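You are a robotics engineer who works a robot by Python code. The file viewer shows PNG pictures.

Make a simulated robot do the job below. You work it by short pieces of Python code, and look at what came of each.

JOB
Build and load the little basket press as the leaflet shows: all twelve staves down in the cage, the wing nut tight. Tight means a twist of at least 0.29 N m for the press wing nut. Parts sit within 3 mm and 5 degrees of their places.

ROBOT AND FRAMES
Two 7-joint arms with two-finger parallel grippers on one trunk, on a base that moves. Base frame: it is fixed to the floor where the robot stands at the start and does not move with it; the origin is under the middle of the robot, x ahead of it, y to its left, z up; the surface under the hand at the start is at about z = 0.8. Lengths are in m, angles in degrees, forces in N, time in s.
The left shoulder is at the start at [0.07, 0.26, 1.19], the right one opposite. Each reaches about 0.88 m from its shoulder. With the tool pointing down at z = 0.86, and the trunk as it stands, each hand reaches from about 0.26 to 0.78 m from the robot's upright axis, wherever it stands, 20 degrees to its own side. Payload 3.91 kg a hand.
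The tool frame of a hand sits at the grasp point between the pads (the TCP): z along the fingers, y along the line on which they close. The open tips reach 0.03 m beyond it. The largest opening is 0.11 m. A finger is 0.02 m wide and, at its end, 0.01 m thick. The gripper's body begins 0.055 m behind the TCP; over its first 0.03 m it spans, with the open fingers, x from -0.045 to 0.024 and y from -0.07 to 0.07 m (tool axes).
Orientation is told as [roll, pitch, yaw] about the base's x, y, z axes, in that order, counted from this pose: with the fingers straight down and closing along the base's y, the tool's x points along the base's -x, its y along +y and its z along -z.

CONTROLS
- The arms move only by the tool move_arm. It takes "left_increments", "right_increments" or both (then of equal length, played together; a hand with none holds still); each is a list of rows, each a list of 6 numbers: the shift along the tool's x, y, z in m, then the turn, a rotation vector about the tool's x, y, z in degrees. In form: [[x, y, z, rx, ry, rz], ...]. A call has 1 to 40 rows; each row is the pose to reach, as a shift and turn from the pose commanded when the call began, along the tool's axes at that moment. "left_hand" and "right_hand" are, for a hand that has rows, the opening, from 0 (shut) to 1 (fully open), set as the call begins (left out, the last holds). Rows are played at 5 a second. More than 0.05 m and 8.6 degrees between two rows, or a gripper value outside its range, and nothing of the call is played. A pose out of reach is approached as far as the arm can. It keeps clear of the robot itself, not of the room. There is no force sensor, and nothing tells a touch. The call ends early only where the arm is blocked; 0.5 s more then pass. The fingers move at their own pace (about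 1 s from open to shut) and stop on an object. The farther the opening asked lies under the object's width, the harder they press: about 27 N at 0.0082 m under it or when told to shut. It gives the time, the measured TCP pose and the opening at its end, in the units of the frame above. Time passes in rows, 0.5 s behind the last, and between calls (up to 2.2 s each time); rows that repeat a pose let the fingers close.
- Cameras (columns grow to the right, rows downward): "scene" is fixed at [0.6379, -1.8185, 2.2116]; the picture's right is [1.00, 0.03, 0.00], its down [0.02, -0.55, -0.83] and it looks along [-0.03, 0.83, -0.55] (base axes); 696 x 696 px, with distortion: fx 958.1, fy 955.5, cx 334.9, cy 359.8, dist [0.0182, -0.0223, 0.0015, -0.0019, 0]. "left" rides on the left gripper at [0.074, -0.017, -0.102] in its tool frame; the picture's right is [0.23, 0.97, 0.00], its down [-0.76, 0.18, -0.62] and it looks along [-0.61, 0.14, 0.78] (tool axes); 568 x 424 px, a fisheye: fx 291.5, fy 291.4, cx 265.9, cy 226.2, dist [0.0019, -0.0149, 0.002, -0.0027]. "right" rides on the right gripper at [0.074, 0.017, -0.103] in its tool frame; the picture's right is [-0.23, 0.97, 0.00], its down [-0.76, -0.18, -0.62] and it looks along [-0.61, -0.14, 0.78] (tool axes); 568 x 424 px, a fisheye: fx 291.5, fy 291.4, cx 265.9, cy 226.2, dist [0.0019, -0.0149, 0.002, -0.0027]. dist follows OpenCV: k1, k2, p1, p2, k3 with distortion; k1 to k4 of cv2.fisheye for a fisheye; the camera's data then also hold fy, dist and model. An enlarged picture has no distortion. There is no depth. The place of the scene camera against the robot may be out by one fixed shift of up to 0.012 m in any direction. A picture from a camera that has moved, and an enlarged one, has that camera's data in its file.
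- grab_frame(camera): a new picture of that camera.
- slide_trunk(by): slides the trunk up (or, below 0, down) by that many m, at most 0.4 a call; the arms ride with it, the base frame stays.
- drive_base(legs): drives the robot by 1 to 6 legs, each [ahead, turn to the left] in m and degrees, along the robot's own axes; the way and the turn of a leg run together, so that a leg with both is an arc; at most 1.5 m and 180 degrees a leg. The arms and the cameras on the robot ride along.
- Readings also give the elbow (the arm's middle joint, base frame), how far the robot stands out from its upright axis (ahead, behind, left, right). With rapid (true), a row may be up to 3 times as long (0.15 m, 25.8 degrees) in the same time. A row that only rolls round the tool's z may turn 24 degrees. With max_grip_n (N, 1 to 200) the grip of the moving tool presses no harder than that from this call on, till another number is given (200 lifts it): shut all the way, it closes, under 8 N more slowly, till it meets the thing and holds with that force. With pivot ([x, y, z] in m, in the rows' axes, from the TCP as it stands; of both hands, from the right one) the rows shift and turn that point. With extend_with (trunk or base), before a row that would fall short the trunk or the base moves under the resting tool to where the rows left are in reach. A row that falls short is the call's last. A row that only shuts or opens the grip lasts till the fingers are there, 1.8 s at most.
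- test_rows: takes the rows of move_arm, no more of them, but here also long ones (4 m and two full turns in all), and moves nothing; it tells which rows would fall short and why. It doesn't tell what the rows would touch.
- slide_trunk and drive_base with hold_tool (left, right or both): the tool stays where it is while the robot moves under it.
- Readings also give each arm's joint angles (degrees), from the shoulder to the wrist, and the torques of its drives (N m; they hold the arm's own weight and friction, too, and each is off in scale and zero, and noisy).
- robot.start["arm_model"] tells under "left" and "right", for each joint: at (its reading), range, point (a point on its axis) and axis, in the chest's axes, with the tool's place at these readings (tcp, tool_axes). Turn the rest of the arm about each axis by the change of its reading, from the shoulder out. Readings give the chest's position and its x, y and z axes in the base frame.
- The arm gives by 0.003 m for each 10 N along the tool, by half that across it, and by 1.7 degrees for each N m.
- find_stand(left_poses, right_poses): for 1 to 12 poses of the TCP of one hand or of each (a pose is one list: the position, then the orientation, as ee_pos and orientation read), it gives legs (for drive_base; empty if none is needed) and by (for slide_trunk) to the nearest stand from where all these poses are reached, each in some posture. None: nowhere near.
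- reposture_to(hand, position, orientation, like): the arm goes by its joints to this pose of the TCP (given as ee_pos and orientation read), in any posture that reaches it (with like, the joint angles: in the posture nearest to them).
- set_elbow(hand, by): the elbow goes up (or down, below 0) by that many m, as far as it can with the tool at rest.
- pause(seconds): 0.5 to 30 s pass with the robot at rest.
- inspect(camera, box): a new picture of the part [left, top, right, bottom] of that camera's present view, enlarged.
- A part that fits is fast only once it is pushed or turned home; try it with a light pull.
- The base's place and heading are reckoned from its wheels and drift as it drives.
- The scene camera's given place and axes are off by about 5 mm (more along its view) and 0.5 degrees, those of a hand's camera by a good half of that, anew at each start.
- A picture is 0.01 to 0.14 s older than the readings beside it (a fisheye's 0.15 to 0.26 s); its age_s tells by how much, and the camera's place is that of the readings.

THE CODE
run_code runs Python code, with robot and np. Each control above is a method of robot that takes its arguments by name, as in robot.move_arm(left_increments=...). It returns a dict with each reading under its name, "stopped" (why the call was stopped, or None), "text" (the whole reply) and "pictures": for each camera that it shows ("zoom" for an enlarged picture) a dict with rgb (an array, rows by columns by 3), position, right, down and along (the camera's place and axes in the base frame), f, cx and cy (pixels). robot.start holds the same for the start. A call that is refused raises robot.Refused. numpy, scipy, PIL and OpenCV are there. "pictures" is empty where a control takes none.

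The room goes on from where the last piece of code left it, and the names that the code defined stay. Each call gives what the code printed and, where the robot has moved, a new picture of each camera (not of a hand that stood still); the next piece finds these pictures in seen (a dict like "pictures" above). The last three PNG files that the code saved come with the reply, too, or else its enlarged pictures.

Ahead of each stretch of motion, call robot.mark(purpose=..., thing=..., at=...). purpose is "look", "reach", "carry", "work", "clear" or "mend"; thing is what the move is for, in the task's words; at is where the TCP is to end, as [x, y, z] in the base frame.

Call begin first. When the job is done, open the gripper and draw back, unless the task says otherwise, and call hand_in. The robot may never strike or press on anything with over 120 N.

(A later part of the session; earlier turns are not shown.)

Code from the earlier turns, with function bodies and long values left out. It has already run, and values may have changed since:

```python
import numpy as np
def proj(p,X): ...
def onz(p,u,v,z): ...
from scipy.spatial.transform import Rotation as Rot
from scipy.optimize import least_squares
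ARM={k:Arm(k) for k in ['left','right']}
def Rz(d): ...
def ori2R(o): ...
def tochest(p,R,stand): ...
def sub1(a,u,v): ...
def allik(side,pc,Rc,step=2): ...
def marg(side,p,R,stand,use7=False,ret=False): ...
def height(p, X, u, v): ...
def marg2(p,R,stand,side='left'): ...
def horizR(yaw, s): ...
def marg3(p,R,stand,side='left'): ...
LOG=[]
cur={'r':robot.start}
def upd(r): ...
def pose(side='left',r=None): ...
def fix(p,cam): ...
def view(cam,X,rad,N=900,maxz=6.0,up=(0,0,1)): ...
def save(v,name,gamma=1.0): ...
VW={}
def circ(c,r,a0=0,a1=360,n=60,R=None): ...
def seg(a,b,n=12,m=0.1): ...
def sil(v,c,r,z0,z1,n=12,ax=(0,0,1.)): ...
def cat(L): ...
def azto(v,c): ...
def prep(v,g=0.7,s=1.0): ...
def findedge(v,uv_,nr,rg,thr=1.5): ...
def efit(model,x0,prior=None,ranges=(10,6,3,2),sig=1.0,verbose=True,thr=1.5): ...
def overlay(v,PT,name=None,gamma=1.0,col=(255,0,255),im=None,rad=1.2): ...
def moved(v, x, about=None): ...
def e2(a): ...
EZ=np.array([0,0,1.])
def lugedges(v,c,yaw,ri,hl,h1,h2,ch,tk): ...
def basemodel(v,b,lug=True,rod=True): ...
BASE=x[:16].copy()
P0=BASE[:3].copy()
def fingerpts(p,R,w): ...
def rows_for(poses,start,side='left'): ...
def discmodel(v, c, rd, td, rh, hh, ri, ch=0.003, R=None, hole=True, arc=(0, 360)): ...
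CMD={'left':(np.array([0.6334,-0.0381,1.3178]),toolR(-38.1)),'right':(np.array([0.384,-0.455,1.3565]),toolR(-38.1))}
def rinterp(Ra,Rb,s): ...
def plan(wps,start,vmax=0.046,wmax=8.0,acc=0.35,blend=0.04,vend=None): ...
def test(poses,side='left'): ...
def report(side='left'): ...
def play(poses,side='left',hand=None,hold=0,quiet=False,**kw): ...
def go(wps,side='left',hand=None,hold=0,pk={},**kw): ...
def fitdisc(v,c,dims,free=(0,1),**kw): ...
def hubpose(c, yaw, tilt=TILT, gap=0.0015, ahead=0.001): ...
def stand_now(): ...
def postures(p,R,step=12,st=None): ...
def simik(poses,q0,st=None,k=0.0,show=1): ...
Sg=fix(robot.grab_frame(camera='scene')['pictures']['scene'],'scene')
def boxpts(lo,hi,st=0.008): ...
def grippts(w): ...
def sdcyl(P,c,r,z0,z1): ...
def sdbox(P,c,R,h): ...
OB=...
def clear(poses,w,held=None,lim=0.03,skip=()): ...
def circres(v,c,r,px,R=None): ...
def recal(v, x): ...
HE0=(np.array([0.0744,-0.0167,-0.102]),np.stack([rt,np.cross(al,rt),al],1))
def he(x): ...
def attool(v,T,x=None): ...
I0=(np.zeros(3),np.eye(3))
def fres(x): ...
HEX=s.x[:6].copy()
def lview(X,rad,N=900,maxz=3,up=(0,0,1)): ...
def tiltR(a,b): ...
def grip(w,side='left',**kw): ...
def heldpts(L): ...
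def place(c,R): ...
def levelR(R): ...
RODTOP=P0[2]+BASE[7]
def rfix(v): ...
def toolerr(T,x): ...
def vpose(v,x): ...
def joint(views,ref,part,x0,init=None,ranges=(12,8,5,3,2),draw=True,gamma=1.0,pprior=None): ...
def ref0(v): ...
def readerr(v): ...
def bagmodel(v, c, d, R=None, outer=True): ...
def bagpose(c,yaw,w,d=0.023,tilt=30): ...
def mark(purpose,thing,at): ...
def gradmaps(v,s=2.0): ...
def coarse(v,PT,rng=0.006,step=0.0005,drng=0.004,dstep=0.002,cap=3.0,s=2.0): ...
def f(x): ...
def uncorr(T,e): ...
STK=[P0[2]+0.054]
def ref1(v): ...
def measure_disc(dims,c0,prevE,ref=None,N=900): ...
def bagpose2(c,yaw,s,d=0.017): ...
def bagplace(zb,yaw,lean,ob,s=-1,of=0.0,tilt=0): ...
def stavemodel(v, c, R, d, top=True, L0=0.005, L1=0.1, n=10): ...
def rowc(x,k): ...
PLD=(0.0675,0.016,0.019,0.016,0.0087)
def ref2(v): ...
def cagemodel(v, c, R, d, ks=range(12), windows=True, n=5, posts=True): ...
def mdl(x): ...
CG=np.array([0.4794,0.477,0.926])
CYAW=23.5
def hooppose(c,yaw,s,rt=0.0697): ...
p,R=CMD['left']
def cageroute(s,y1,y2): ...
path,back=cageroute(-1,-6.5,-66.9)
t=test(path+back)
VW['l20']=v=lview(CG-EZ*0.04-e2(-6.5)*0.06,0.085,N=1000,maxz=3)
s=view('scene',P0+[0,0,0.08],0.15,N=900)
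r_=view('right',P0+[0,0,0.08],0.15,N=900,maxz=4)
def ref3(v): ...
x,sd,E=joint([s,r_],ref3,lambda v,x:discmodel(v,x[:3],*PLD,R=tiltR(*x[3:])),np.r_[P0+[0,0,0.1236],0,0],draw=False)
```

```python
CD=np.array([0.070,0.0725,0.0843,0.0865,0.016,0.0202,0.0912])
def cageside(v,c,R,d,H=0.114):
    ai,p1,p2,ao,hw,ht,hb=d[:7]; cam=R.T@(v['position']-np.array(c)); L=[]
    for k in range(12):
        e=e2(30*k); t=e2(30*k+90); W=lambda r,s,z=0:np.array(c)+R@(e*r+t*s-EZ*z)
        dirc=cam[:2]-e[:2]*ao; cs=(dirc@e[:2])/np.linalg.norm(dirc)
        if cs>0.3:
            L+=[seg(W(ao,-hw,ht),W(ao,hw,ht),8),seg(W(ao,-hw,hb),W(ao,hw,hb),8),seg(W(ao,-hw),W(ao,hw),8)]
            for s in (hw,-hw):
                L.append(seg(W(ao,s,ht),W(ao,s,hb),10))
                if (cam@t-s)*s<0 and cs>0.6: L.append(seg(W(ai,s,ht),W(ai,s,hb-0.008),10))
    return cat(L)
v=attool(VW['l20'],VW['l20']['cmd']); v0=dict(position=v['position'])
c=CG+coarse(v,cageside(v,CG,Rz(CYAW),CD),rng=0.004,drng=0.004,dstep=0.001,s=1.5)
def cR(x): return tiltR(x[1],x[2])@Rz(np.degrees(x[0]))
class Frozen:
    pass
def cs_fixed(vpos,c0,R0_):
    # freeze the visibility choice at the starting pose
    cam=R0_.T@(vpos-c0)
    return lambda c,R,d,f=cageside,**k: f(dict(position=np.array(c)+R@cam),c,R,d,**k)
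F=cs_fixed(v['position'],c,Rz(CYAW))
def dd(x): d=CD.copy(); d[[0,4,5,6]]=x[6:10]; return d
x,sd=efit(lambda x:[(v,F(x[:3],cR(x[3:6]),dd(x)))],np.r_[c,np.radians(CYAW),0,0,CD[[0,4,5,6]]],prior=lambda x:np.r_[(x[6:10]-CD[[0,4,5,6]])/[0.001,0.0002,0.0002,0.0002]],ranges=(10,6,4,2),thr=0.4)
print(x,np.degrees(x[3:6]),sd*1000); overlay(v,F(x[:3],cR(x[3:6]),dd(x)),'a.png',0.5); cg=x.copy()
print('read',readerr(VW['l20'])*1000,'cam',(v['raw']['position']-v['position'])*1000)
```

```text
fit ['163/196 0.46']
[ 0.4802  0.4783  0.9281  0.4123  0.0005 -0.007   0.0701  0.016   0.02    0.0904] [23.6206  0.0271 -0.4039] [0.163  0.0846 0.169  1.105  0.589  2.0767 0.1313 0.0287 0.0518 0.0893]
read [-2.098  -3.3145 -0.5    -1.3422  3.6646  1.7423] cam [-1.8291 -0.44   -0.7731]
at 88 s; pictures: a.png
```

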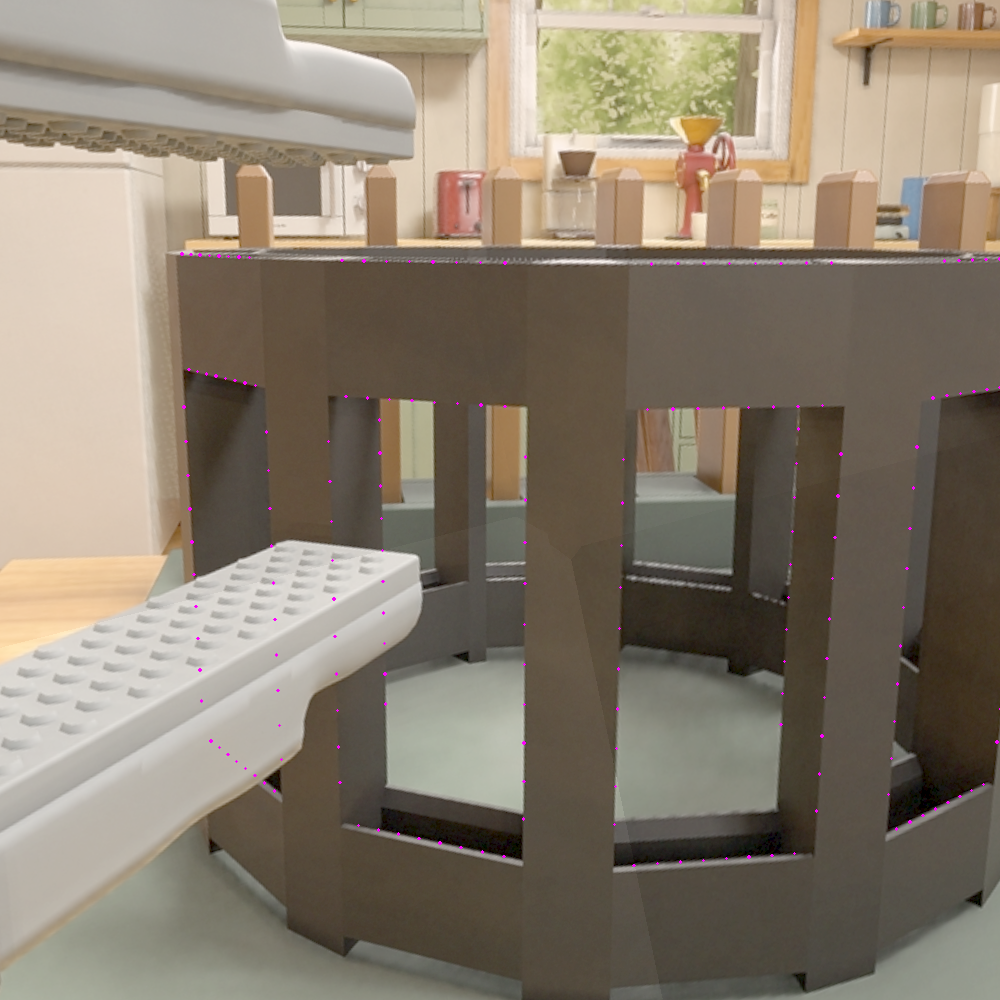

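```python
CD=dd(cg); Rc=cR(cg[3:6])
def hoop2(c,Rc,k,rt):
    # k: pocket index whose window is gripped (outward normal at 30k in cage axes)
    return np.array(c)+Rc@(e2(30*k)*(rt+0.03)-EZ*0.010),Rc@horizR(30*k+180,-1)
g=hoop2(cg[:3],Rc,5,0.0697); print(g[0]-CMD['left'][0])
mark('reach','cage',g[0]); go([g],pk=dict(vmax=0.012))
VW['l21']=v=lview(cg[:3]-EZ*0.04-e2(-6.5)*0.06,0.075,N=1000,maxz=3)
def fitcage_hand(v,x0,ranges=(10,6,4,2)):
    c=x0[:3]+coarse(v,cageside(v,x0[:3],cR(x0[3:6]),CD),rng=0.003,drng=0.003,dstep=0.001,s=1.5); F=cs_fixed(v['position'],c,cR(x0[3:6]))
    x,sd=efit(lambda x:[(v,F(x[:3],cR(x[3:6]),CD))],np.r_[c,x0[3:6]],ranges=ranges,thr=0.4); overlay(v,F(x[:3],cR(x[3:6]),CD),'a.png',0.5)
    p,R=v['cmd']; q=cR(x[3:6]).T@(p+R@[0,0,0.03]-x[:3]); print(x,np.degrees(x[3:6]),'tip: radial %.2f side %.2f z %.2f'%(q@e2(150)*1000,q@e2(240)*1000,q[2]*1000)); return x
x=fitcage_hand(v,cg[:6])
p,R=CMD['left']; VW['s21']=view('scene',p+R@[0,0,0.02],0.05,N=700); save(VW['s21'],'b.png',0.5)
```

```text
[ 0.0405 -0.0034  0.0014]
t 89.5 stopped None pos [0.3801 0.4863 0.9166] err mm [-1.  -3.1 -0.8] rot [ 0.05  0.19 -0.02] w 0.0468
   q [-54.7, 12.7, 19.5, 68.8, 47.1, 50.7, 155.7] tau [-13.37, 7.91, 4.75, 1.9, 1.79, 0.51, 0.03] chest [0.0006, 0.0002, 1.3881]
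fit ['105/152 0.39']
[ 0.4805  0.4768  0.928   0.413   0.001  -0.0068] [23.6636  0.058  -0.3916] tip: radial 70.23 side -1.54 z -9.97
at 90 s; pictures: scene, left, a.png, b.png
```

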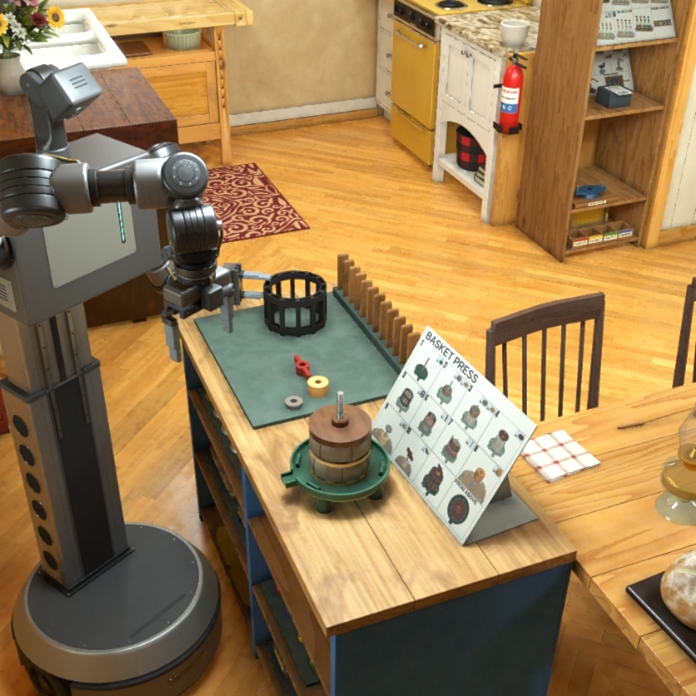

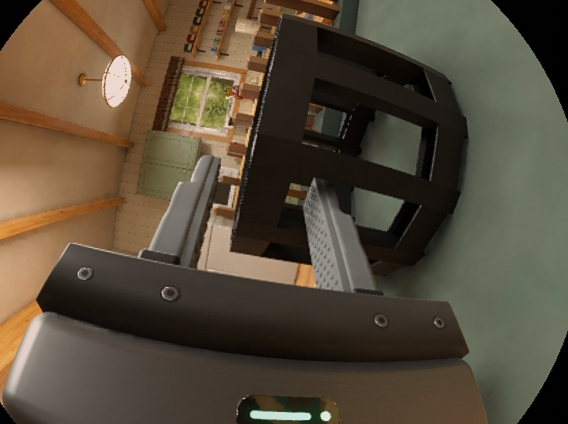

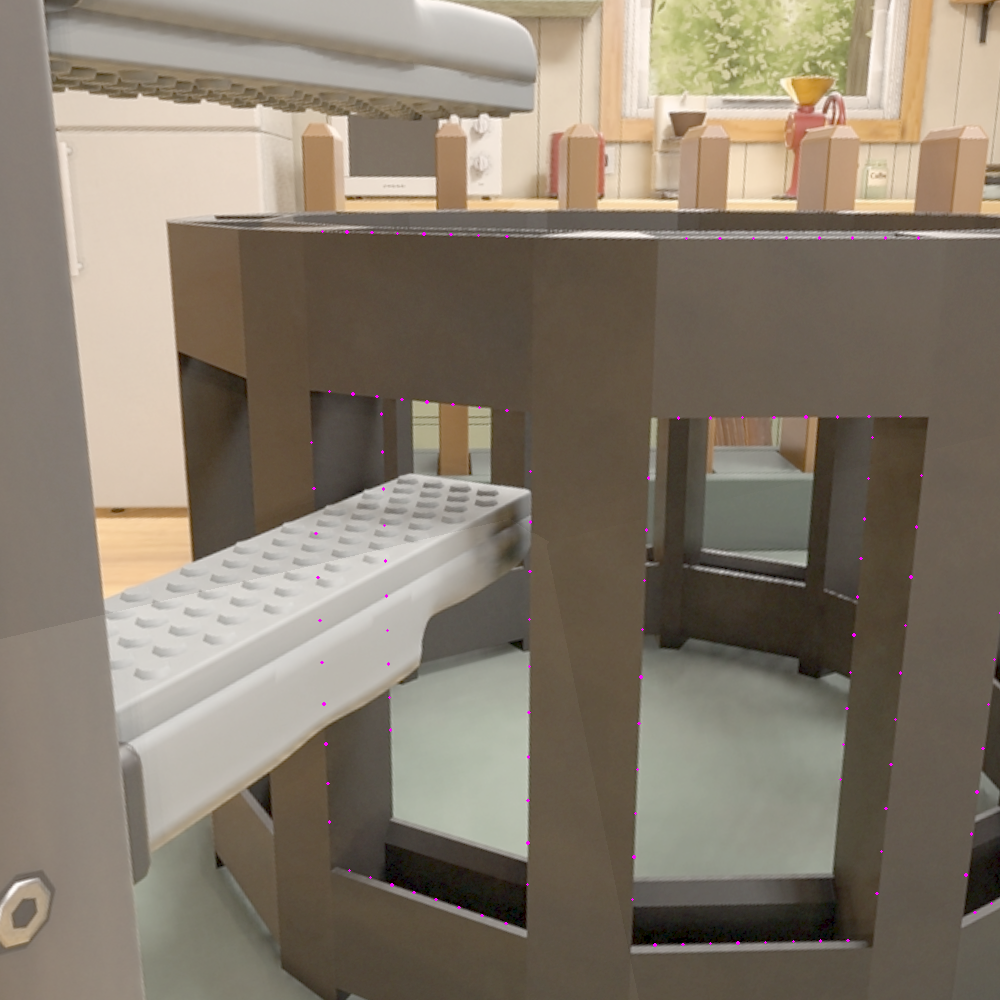

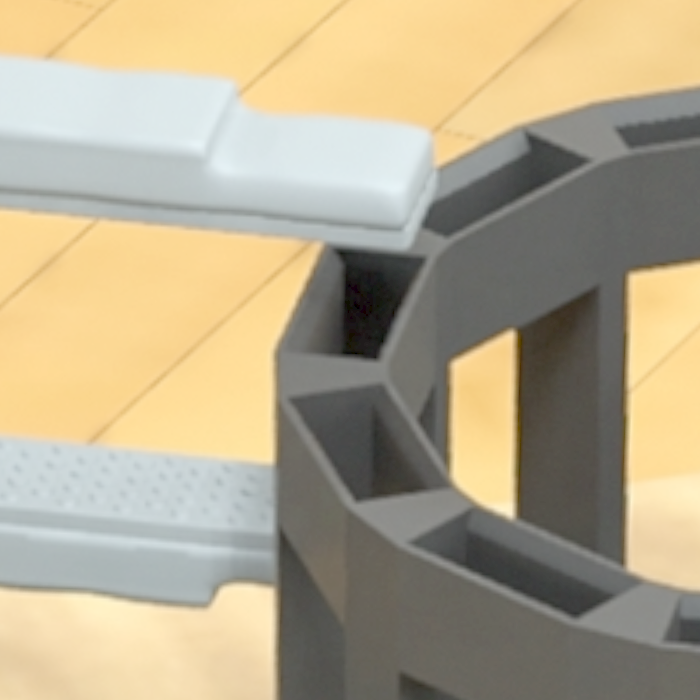

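```python
grip(0); p,R=CMD['left']; cg1=x.copy()
mark('carry','cage',hooppose(P0+EZ*0.114,-66.9,-1)[0]); go([(p+[0,0,0.02],R)],pk=dict(vmax=0.008))
VW['l22']=v=lview(cg1[:3]-EZ*0.02-e2(-6.5)*0.06,0.075,N=1000,maxz=3)
x=fitcage_hand(v,cg1+[0,0,0.02,0,0,0],ranges=(16,10,6,4,2))
VW['s22']=view('scene',[0.45,0.479,0.89],0.13,N=800); save(VW['s22'],'b.png',0.5)
```

```text
t 90.5 stopped None pos [0.3799 0.4888 0.9169] err mm [-1.2 -0.6 -0.5] rot [ 0.06  0.29 -0.02] w 0.0199
   q [-54.9, 12.8, 19.4, 69.1, 47.0, 50.4, 155.7] tau [-14.17, 8.39, 4.82, 2.86, 2.15, 0.52, -0.02] chest [0.0004, 0.0002, 1.3881]
t 92.5 stopped None pos [0.38   0.4887 0.9363] err mm [-1.1 -0.7 -1.1] rot [-0.    0.6  -0.02] w 0.0214
   q [-58.8, 13.3, 19.1, 75.1, 46.8, 47.1, 154.8] tau [-13.81, 8.41, 7.58, 4.88, 4.13, 1.76, 0.01] chest [0.0006, 0.0009, 1.388]
fit ['74/152 0.83']
[ 0.4765  0.4757  0.9503  0.4073  0.0219 -0.0242] [23.3338  1.2566 -1.3875] tip: radial 66.58 side -2.42 z -11.33
at 92 s; pictures: scene, left, a.png, b.png
```

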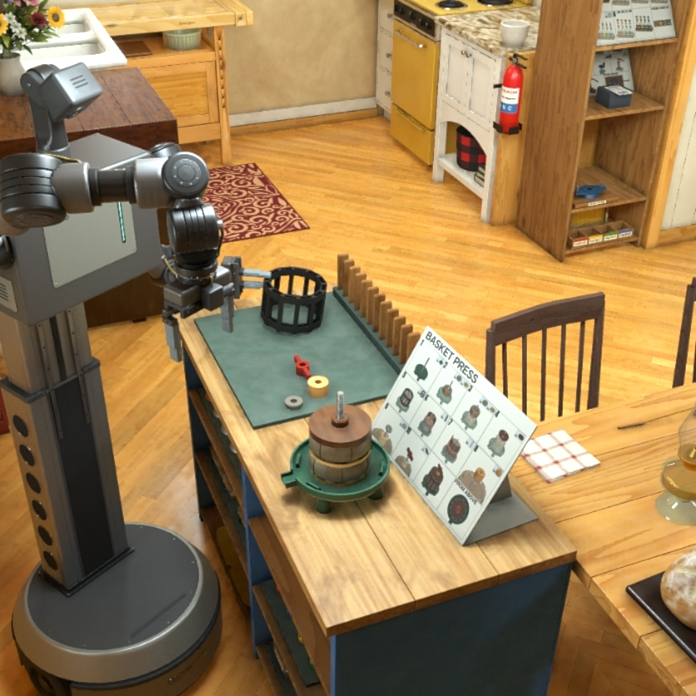

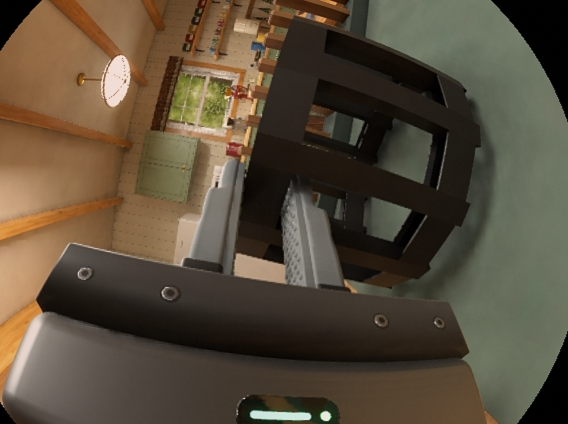

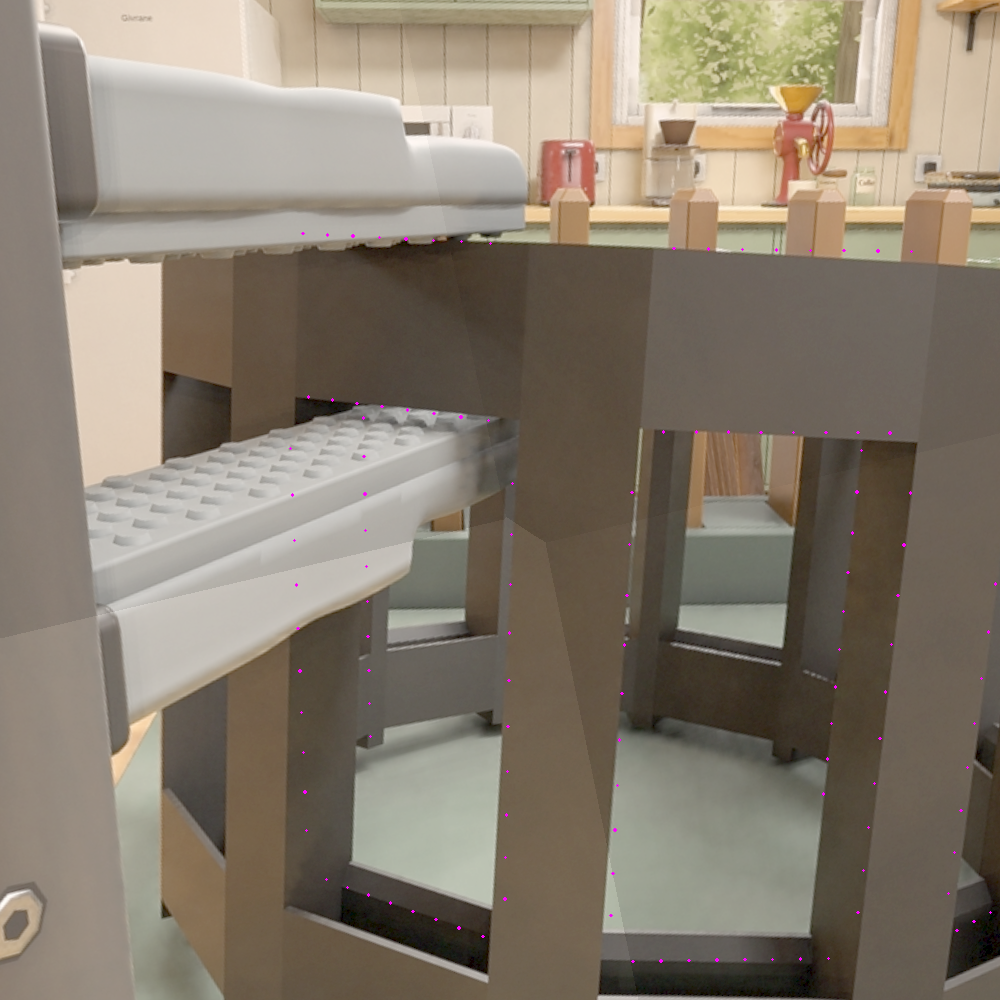

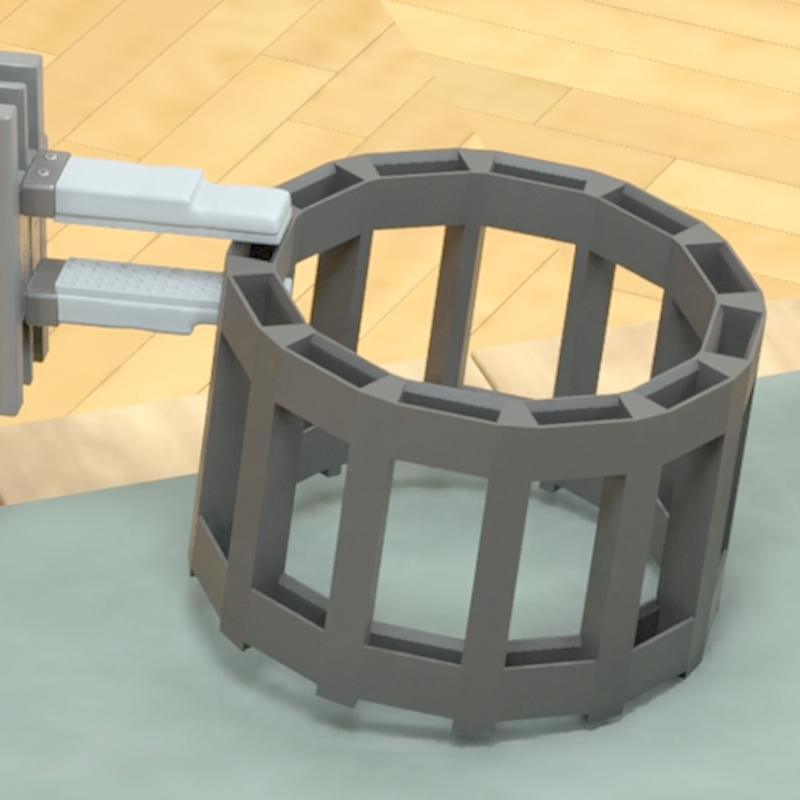

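```python
CD[[1,2]]=[0.0716,0.0850]
vs=VW['s22']; p,R=CMD['left']; piv=p+R@[0,0,0.022]
best=None
for a in (3,4,5,6,7,8):
    Rr=Rot.from_rotvec(e2(83.5)*np.radians(a)).as_matrix(); c=piv+Rr@(cg1[:3]+[0,0,0.02]-piv)+[-0.001,-0.001,-0.002]; Rc=Rr@Rz(23.6)
    c=c+coarse(vs,cagemodel(vs,c,Rc,CD),rng=0.003,drng=0,s=1.5); F=cs_fixed(vs['position'],c,Rc); rv=Rot.from_matrix(Rr).as_rotvec()
    x,sd=efit(lambda x:[(vs,F(x[:3],cR(x[3:6]),CD,f=cagemodel))],np.r_[c,np.radians(23.6),rv[:2]],prior=lambda x:[(x[1]-0.476)/0.001],ranges=(6,4,2),thr=0.5); print(a,x[:3],np.degrees(x[3:]))
    if a==6: xs6=x.copy()
x=xs6; overlay(vs,cagemodel(vs,x[:3],cR(x[3:6]),CD),'a.png',0.5)
feet=np.array([x[:3]+cR(x[3:6])@(e2(15+30*k)*0.088-EZ*0.114) for k in range(12)]); print(np.round(feet[:,2],4))
def jac(r):
    A=ARM['left']; pp,RR,Ps,As=A.fk(np.radians(r['left_joint angles']),True); Rb=Rz(-38.15)
    return np.r_[Rb@np.cross(As,pp-Ps).T,Rb@As.T]
J=jac(cur['r']); dt=np.array(LOG[-1]['left_joint torques'])-np.array(LOG[-3]['left_joint torques'])
print(dt,J[2],J[3:].T@e2(-96.5))
```

```text
fit ['200/436 0.88']
3 [0.4814 0.476  0.939 ] [23.201   0.433   3.5814]
fit ['246/436 0.93']
4 [0.4796 0.4762 0.9368] [24.2915  0.3052  5.4792]
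fit ['371/436 0.42']
5 [0.4813 0.4786 0.9348] [23.6813  0.6274  6.9093]
fit ['396/462 0.43']
6 [0.4813 0.4785 0.9348] [23.6727  0.622   6.9013]
fit ['395/462 0.42']
7 [0.4813 0.4784 0.9349] [23.6797  0.6213  6.9045]
fit ['394/462 0.43']
8 [0.4813 0.4784 0.9349] [23.6746  0.6243  6.9015]
[0.814  0.8187 0.8242 0.829  0.8319 0.832  0.8293 0.8246 0.8191 0.8143 0.8115 0.8114]
[-0.44  0.5   2.83  2.98  2.34  1.25 -0.02] [-0.0728  0.1853  0.2809  0.2027  0.1873  0.0808 -0.    ] [ 0.8513  0.2719  0.6326  0.7742  0.6163  0.4252 -0.0002]
at 92 s; pictures: a.png
```

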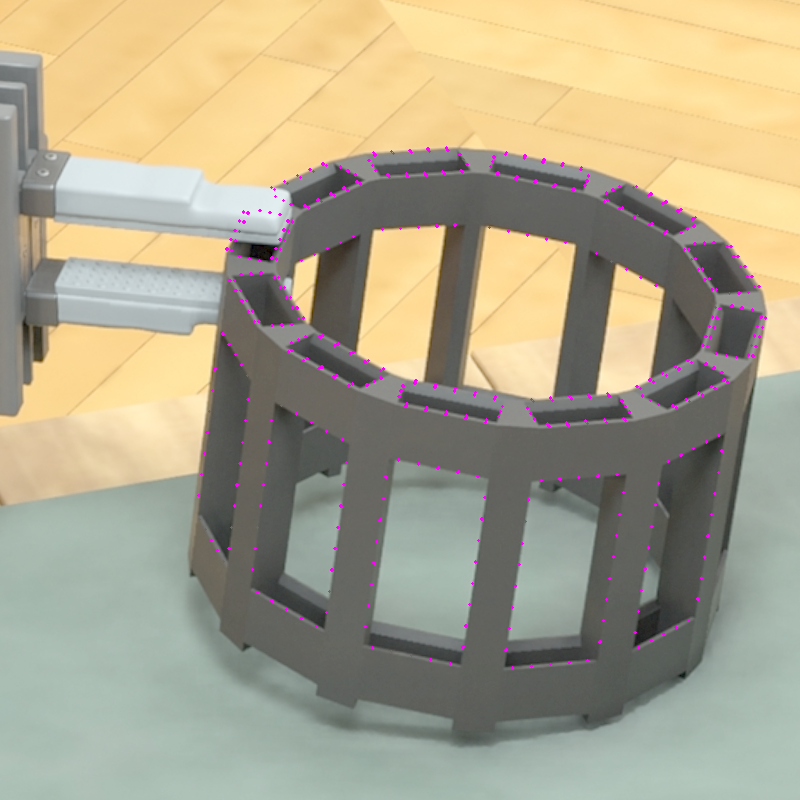

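```python
def hoopP(c,az,s,rt=0.0735):
    R=horizR(az+180,s); return np.array(c)-EZ*0.010+e2(az)*(rt+0.03),R
def postures2(side,T,st,step=24):
    pc,Rc=tochest(*T,st); q,m,D=allik(side,pc,Rc,step=step); ok=m.min(1)>0
    for a in q[ok]:
        Ps=ARM[side].fk(np.radians(a),True)[2]; print('    ',np.round(a).astype(int),'elbow',np.round(Rz(st[2])@Ps[3]+[0,0,st[3]],2))
for h in (22,27,32):
    for z in (1.10,1.16):
        st=(0,0,h,z); print(h,z,{'%s %d %d'%(sd_[0],az,s):round(marg3(*hoopP(CG,az,s),st,sd_)[0]) for sd_,azs in (('left',(143.6,173.6)),('right',(-66.4,-96.4))) for az in azs for s in (1,-1)})
st=(0,0,27,1.16)
for sd_,az,s in (('left',143.6,-1),('left',173.6,-1),('right',-66.4,1),('right',-66.4,-1)):
    print(sd_,az,s); postures2(sd_,hoopP(CG,az,s),st)
print(onz(Sg,175,122,0.9),onz(Sg,175,122,0.76),onz(Sg,183,310,0.0))
```

```text
22 1.1 {'l 143 1': 49, 'l 143 -1': 34, 'l 173 1': 20, 'l 173 -1': 20, 'r -66 1': 26, 'r -66 -1': 27, 'r -96 1': 31, 'r -96 -1': 33}
22 1.16 {'l 143 1': 55, 'l 143 -1': 40, 'l 173 1': 27, 'l 173 -1': 27, 'r -66 1': 24, 'r -66 -1': 24, 'r -96 1': 31, 'r -96 -1': 32}
27 1.1 {'l 143 1': 53, 'l 143 -1': 35, 'l 173 1': 23, 'l 173 -1': 23, 'r -66 1': 33, 'r -66 -1': 36, 'r -96 1': 35, 'r -96 -1': 39}
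27 1.16 {'l 143 1': 59, 'l 143 -1': 41, 'l 173 1': 30, 'l 173 -1': 30, 'r -66 1': 32, 'r -66 -1': 33, 'r -96 1': 36, 'r -96 -1': 38}
32 1.1 {'l 143 1': 57, 'l 143 -1': 36, 'l 173 1': 27, 'l 173 -1': 27, 'r -66 1': 37, 'r -66 -1': 44, 'r -96 1': 38, 'r -96 -1': 42}
32 1.16 {'l 143 1': 63, 'l 143 -1': 42, 'l 173 1': 34, 'l 173 -1': 34, 'r -66 1': 38, 'r -66 -1': 41, 'r -96 1': 40, 'r -96 -1': 44}
left 143.6 -1
     [ 28  40  -9  80 -60  30 122] elbow [-0.02  0.55  0.92]
     [ 30  50 -29  84 -36  38 134] elbow [-0.05  0.58  0.95]
     [ 39  57 -53  86 -12  41 147] elbow [-0.05  0.61  1.  ]
     [ 54  60 -82  86  12  41 160] elbow [-0.04  0.62  1.04]
left 173.6 -1
     [  7  10  24 113 -60 -13 123] elbow [-0.02  0.37  0.8 ]
     [  3  26   5 115 -36  -8 129] elbow [-0.09  0.44  0.82]
     [  5  43 -16 115 -12  -6 135] elbow [-0.12  0.51  0.88]
     [ 18  57 -46 115  12  -6 141] elbow [-0.11  0.58  0.95]
     [ 49  63 -92 115  36  -8 148] elbow [-0.07  0.62  1.03]
     [  78   56 -138  113   60  -13  153] elbow [0.   0.63 1.09]
right -66.4 1
     [ 55  -1 -36  43 -60  24 105] elbow [ 0.46 -0.03  0.97]
     [ 58   6 -59  53 -36  34 127] elbow [ 0.48 -0.06  0.97]
     [ 63   9 -79  58 -12  38 147] elbow [ 0.5  -0.08  0.99]
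     [ 68  10 -98  58  12  38 165] elbow [ 0.51 -0.07  1.02]
     [  77    0 -142   42   60   24 -154] elbow [ 0.49 -0.02  1.05]
right -66.4 -1
     [ 55  -1 -36  43 -60  24 -75] elbow [ 0.46 -0.03  0.97]
     [ 58   6 -59  53 -36  35 -53] elbow [ 0.48 -0.06  0.97]
     [ 63   9 -79  58 -12  38 -33] elbow [ 0.5  -0.08  0.99]
     [ 69  10 -98  58  12  38 -15] elbow [ 0.51 -0.07  1.02]
     [  74    6 -118   53   36   35    4] elbow [ 0.51 -0.05  1.04]
     [  77    0 -142   42   60   24   26] elbow [ 0.49 -0.02  1.05]
[-0.0744  1.8293  0.9   ] [-0.1509  2.2193  0.76  ] [-0.1289  1.8897  0.    ]
at 92 s; pictures: none, as the robot has not moved
```

```python
p,R=CMD['left']; mark('mend','cage',p-[0,0,0.02]); go([(p-[0,0,0.0202],R)],pk=dict(vmax=0.006))
p,R=CMD['left']; T=(p-R[:,2]*0.05,R); mark('clear','cage',T[0]); play([(p,R),(p,R)]+plan([T],(p,R),vmax=0.02),hand=0.38)
VW['l23']=v=lview(cg1[:3]-EZ*0.04-e2(-6.5)*0.06,0.085,N=1000,maxz=3)
x=fitcage_hand(v,cg1,ranges=(14,10,6,4,2))
```

```text
t 93.6 stopped None pos [0.3783 0.4874 0.9175] err mm [-2.8 -2.   0.3] rot [-0.23 -0.48  0.28] w 0.0201
   q [-54.3, 12.1, 20.4, 69.1, 46.5, 51.1, 155.4] tau [-12.54, 9.39, 6.47, 4.45, 2.98, 1.21, 0.09] chest [-0.0007, 0.0023, 1.3881]
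t 96.0 stopped None pos [0.3288 0.4933 0.9162] err mm [-2.7 -1.7 -0.6] rot [-0.37  0.04 -0.12] w 0.0421
   q [-55.6, 7.9, 23.1, 65.8, 46.6, 58.4, 157.3] tau [-14.7, 6.91, 4.63, 1.68, 1.68, 0.51, 0.04] chest [-0.0006, -0.0002, 1.3882]
fit ['161/196 0.41']
[ 0.4794  0.4779  0.9263  0.4174  0.0052 -0.0065] [23.9136  0.2976 -0.3702] tip: radial 119.02 side -1.05 z -8.60
at 96 s; pictures: scene, left, a.png
```

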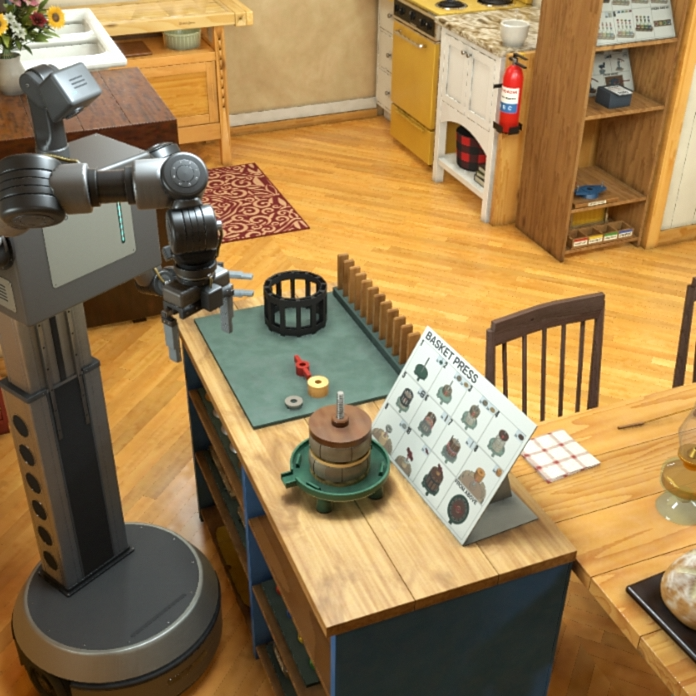

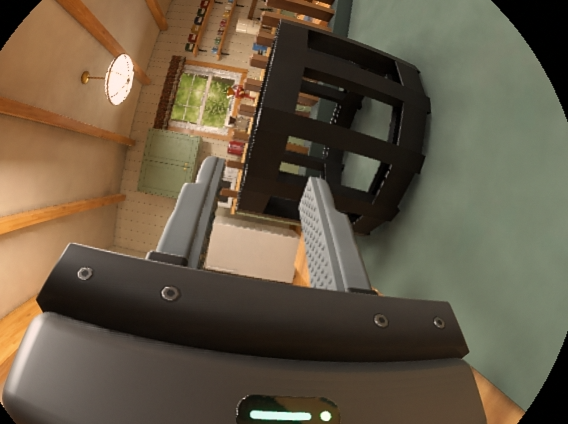

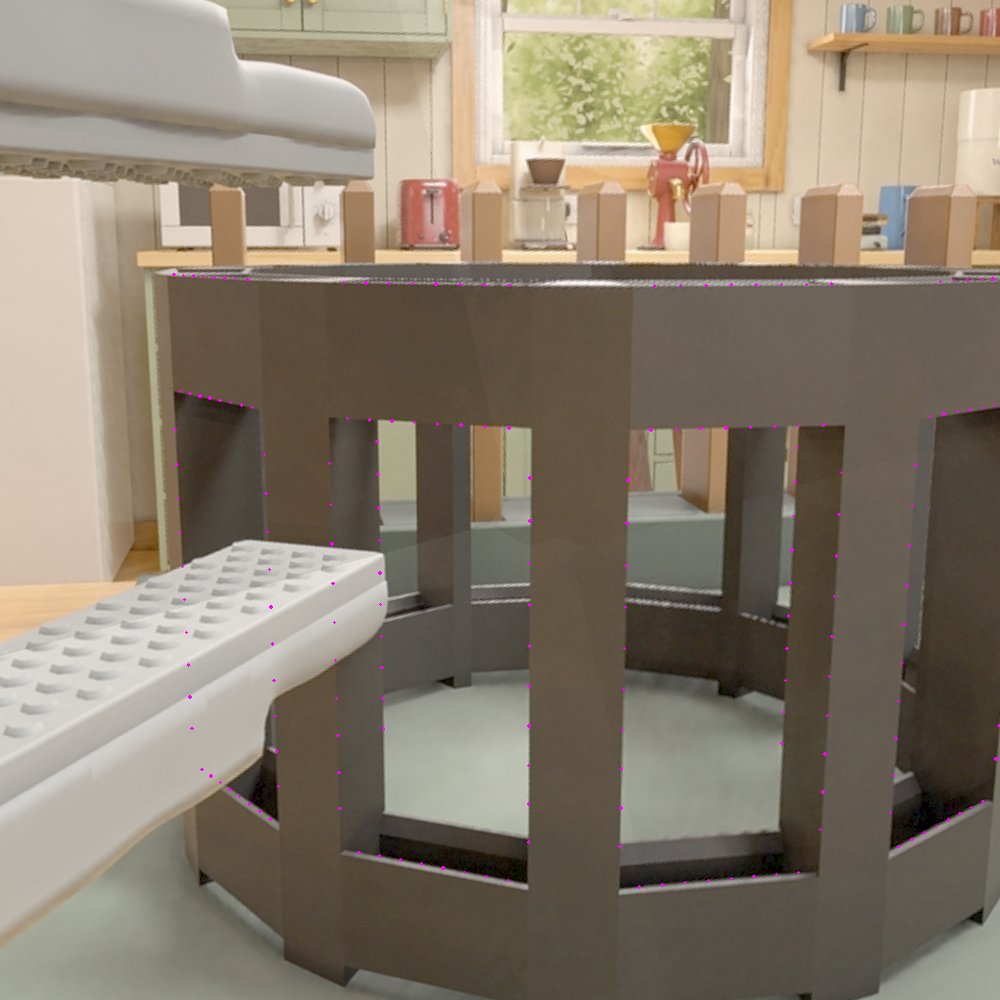

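```python
q=np.radians(cur['r']['left_joint angles'])
for h,z in [(h,1.388) for h in np.linspace(-38,27,14)]+[(27,z) for z in np.linspace(1.388,1.16,8)]:
    q,e=ARM['left'].ik(*tochest(*CMD['left'],(0,0,h,z)),q); 
    if e>0: print('short',h,z,e)
Ps=ARM['left'].fk(q,True)[2]; print(np.round(np.degrees(q)),Rz(27)@Ps[3]+[0,0,1.16])
mark('reach','cage',hoopP(CG,-66.2,1)[0])
r=upd(robot.drive_base(legs=[[0,65.2]],hold_tool='left')); print(r['stopped'],r['robot x, y, heading']); report()
if not r['stopped']:
    r=upd(robot.slide_trunk(by=-0.228,hold_tool='left')); print(r['text']); report()
```

```text
[ -0.  54. -23. 120.   2.  -3. 138.] [-0.167   0.5438  0.9296]
None [-0.0006, 0.0014, 27.3]
t 106.0 stopped None pos [0.3288 0.4932 0.9157] err mm [-2.7 -1.8 -1.1] rot [-0.08 -0.09 -0.02] w 0.0421
   q [0.8, 35.6, -31.7, 79.4, 3.5, 29.2, 121.9] tau [8.17, 12.39, 5.15, 6.73, 1.26, 0.83, -0.02] chest [0.0002, -0.0007, 1.3878]
time_s: 109.9
left_ee_pos: [0.3291, 0.4936, 0.9165]
left_orientation: [-90.5, 0.0, 83.6]
left_width: 0.0421
left_joint angles: [-1.0, 53.1, -20.8, 120.0, 0.2, -2.8, 137.8]
left_joint torques: [8.13, 14.2, 6.6, 6.11, 1.93, 0.82, -0.06]
left_elbow: [-0.171, 0.5366, 0.9269]
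right_ee_pos: [0.5743, 0.1579, 1.1286]
right_orientation: [-0.3, -0.1, 27.2]
right_width: 0.1101
right_joint angles: [126.3, 5.5, -115.7, 69.5, -84.7, 40.9, 147.5]
right_joint torques: [21.58, 1.67, 4.58, -3.52, 0.09, -0.27, 0.14]
right_elbow: [0.465, -0.0642, 1.3749]
trunk travel left (down, up): [-0.669, 0.271]
robot x, y, heading: [-0.0006, 0.0014, 27.3]
stands out: [0.636, 0.284, 0.641, 0.349]
chest position: [0.0006, 0.0013, 1.1596]
chest axes: [[0.8893, 0.4572, -0.0002], [-0.4572, 0.8893, -0.0002], [0.0001, 0.0003, 1.0]]
t 109.9 stopped None pos [0.3291 0.4936 0.9165] err mm [-2.4 -1.4 -0.3] rot [-0.08 -0.09 -0.02] w 0.0421
   q [-1.0, 53.1, -20.8, 120.0, 0.2, -2.8, 137.8] tau [8.13, 14.2, 6.6, 6.11, 1.93, 0.82, -0.06] chest [0.0006, 0.0013, 1.1596]
at 110 s; pictures: scene, right
```

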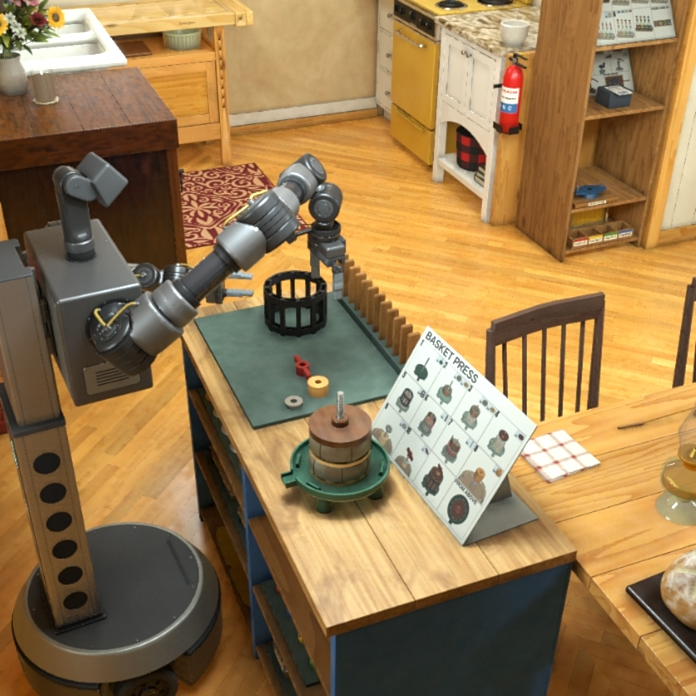

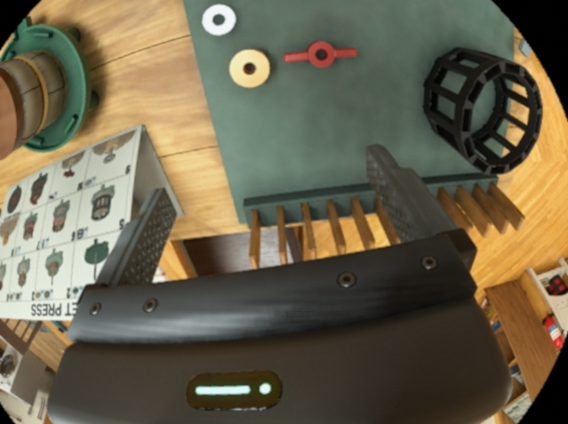

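```python
CMD['left']=(np.array([0.329,0.4934,0.9163]),pose('left')[1]); CMD['right']=(np.array([0.5743,0.1579,1.1286]),ori2R([-0.2,-0.05,27.2]))
HEAD=[27.25]
def stand_now(): return (0,0,HEAD[0],cur['r']['chest position'][2])
p,R=pose('right')
VW['rf1']=view('right',p+R@[0,-0.055,0.005],0.045,N=700,up=-R[:,2]); VW['rf2']=view('right',p+R@[0,0.055,0.005],0.045,N=700,up=-R[:,2])
al=np.array([-0.6063,-0.141,0.7826]); rt=np.array([-0.2265,0.974,0.0]); al/=np.linalg.norm(al); rt-=al*(rt@al); rt/=np.linalg.norm(rt)
HE0S={'left':HE0,'right':(np.array([0.074,0.0168,-0.1033]),np.stack([rt,np.cross(al,rt),al],1))}; HEXS={'left':HEX,'right':np.zeros(6)}
def attool(v,T,x=None):
    t0,R0_=HE0S[v['cam']]; x=HEXS[v['cam']] if x is None else x; t=t0+R0_@x[:3]; Rc=R0_@Rot.from_rotvec(x[3:6]).as_matrix()
    prep(v); q=dict(v); q['position']=T[0]+T[1]@t; q['right'],q['down'],q['along']=(T[1]@Rc@v['Rrel']).T; return q
def hview(side,X,rad,N=900,maxz=3,up=(0,0,1)):
    v=view(side,X,rad,N,maxz,up); v['cmd']=CMD[side]; v['read']=pose(side); return attool(v,CMD[side])
F=fingerpts(np.zeros(3),np.eye(3),0.1102)
overlay(attool(VW['rf1'],I0),F,'a.png',0.7);overlay(attool(VW['rf2'],I0),F,'b.png',0.7)
VW['r24_small']=hview('right',[0.525,0.15,0.83],0.13,N=900,maxz=4)
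VW['r24_cage']=hview('right',[0.478,0.477,0.9],0.12,N=900,maxz=4)
VW['l24']=v=lview(cg1[:3]-EZ*0.04-e2(-6.5)*0.06,0.085,N=1000,maxz=3)
save(VW['r24_small'],'c.png')
```

```text
at 110 s; pictures: a.png, b.png, c.png
```

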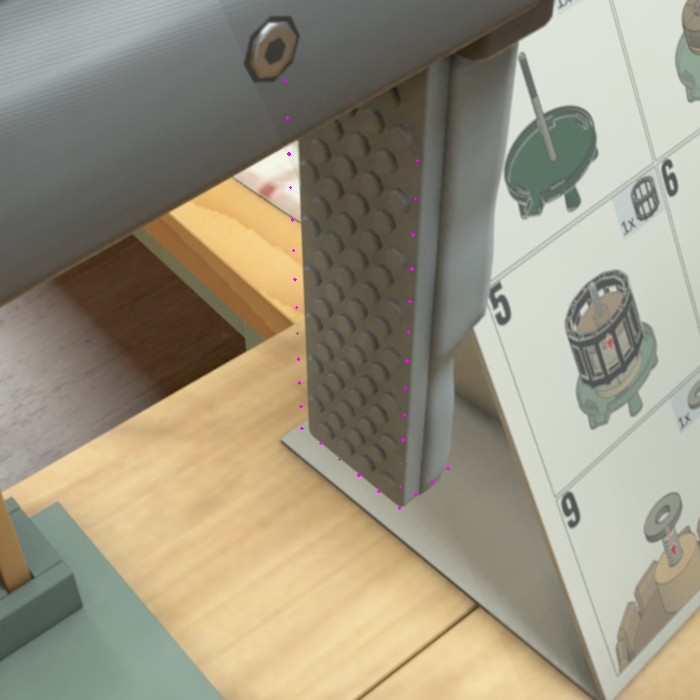

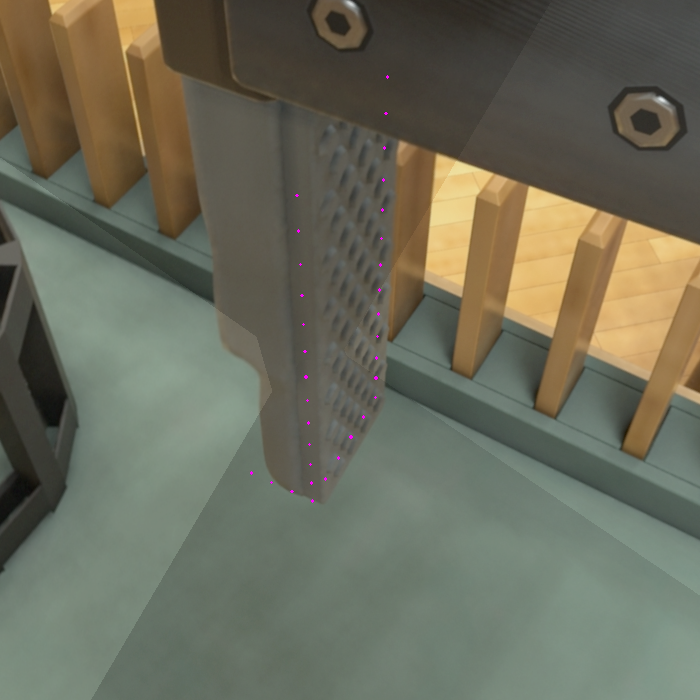

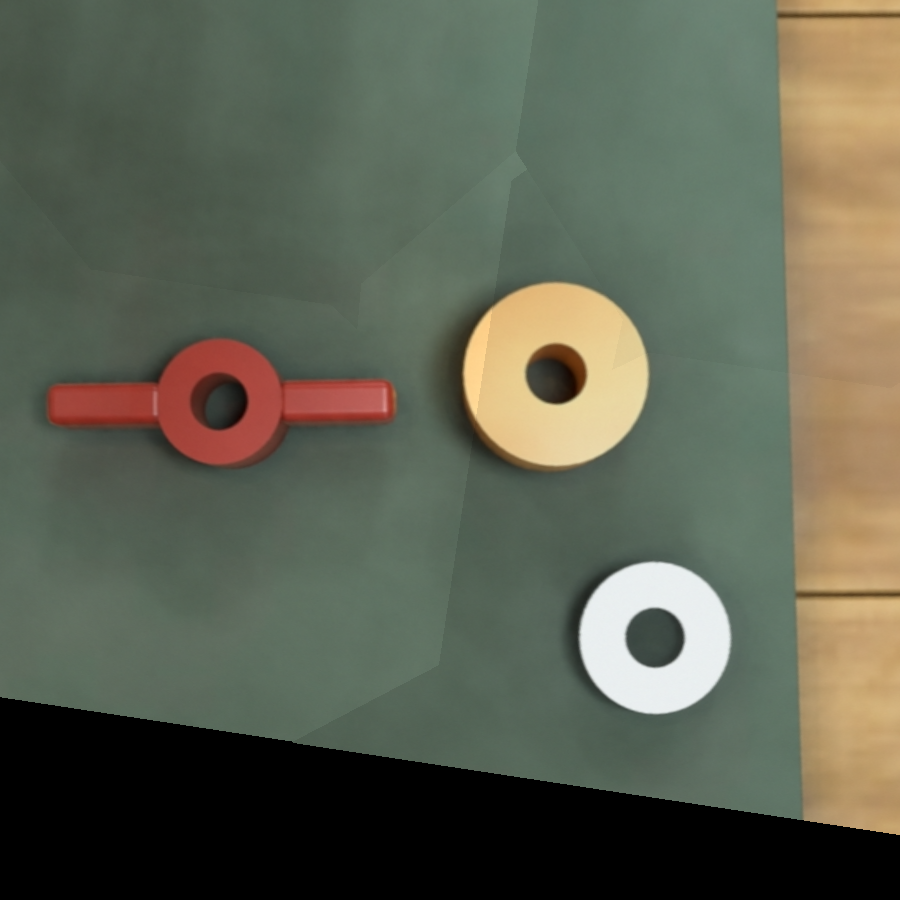

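```python
FR=[('rf1',-1,1,(402,507)),('rf1',-1,-1,(309,433)),('rf2',1,1,(321,503)),('rf2',1,-1,(384,402))]
def fres(x):
    r=[]
    for n,s,sx,px in FR: r+=list((proj(attool(VW[n],I0,x),[sx*0.00938,s*(0.0551+0.00085),0.02979])-px)/1.5)
    return np.r_[r,x[:3]/0.002,x[3:6]/0.004]
s=least_squares(fres,np.zeros(6),x_scale=1e-3); print(s.x*1000,s.fun); HEXS['right']=s.x.copy()
v=VW['l24']; x0=cg1.copy(); x0[:3]+=coarse(v,cageside(v,cg1[:3],cR(cg1[3:6]),CD),rng=0.007,drng=0.008,dstep=0.002,s=1.5); x0[4:]=0
cl=fitcage_hand(v,x0,ranges=(14,10,6,4,2))
v=attool(VW['r24_cage'],CMD['right']); c=cl[:3]+coarse(v,cagemodel(v,cl[:3],cR(cl[3:6]),CD),rng=0.006,s=1.5); F=cs_fixed(v['position'],c,cR(cl[3:6]))
cr,sd=efit(lambda x:[(v,F(x[:3],cR(x[3:6]),CD,f=cagemodel))],np.r_[c,cl[3],0,0],ranges=(6,4,2),thr=0.4); print(cr,np.degrees(cr[3:])); overlay(v,F(cr[:3],cR(cr[3:6]),CD,f=cagemodel),'b.png',0.5);
```

```text
[ 1.0951  0.8792 -3.5848  0.4722  0.1075 -5.0726] [-1.0826 -0.6576  1.4201 -0.2872  1.2197 -1.6732 -2.3256  2.0181  0.5475  0.4396 -1.7924  0.1181  0.0269 -1.2682]
fit ['160/196 0.39']
[ 0.4776  0.474   0.928   0.4116  0.0012 -0.0084] [23.5823  0.0693 -0.4801] tip: radial 119.91 side -2.67 z -10.50
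fit ['266/441 0.92']
[ 0.4777  0.474   0.9247  0.4161 -0.0041  0.0015] [23.8389 -0.2355  0.0845]
at 110 s; pictures: a.png, b.png
```

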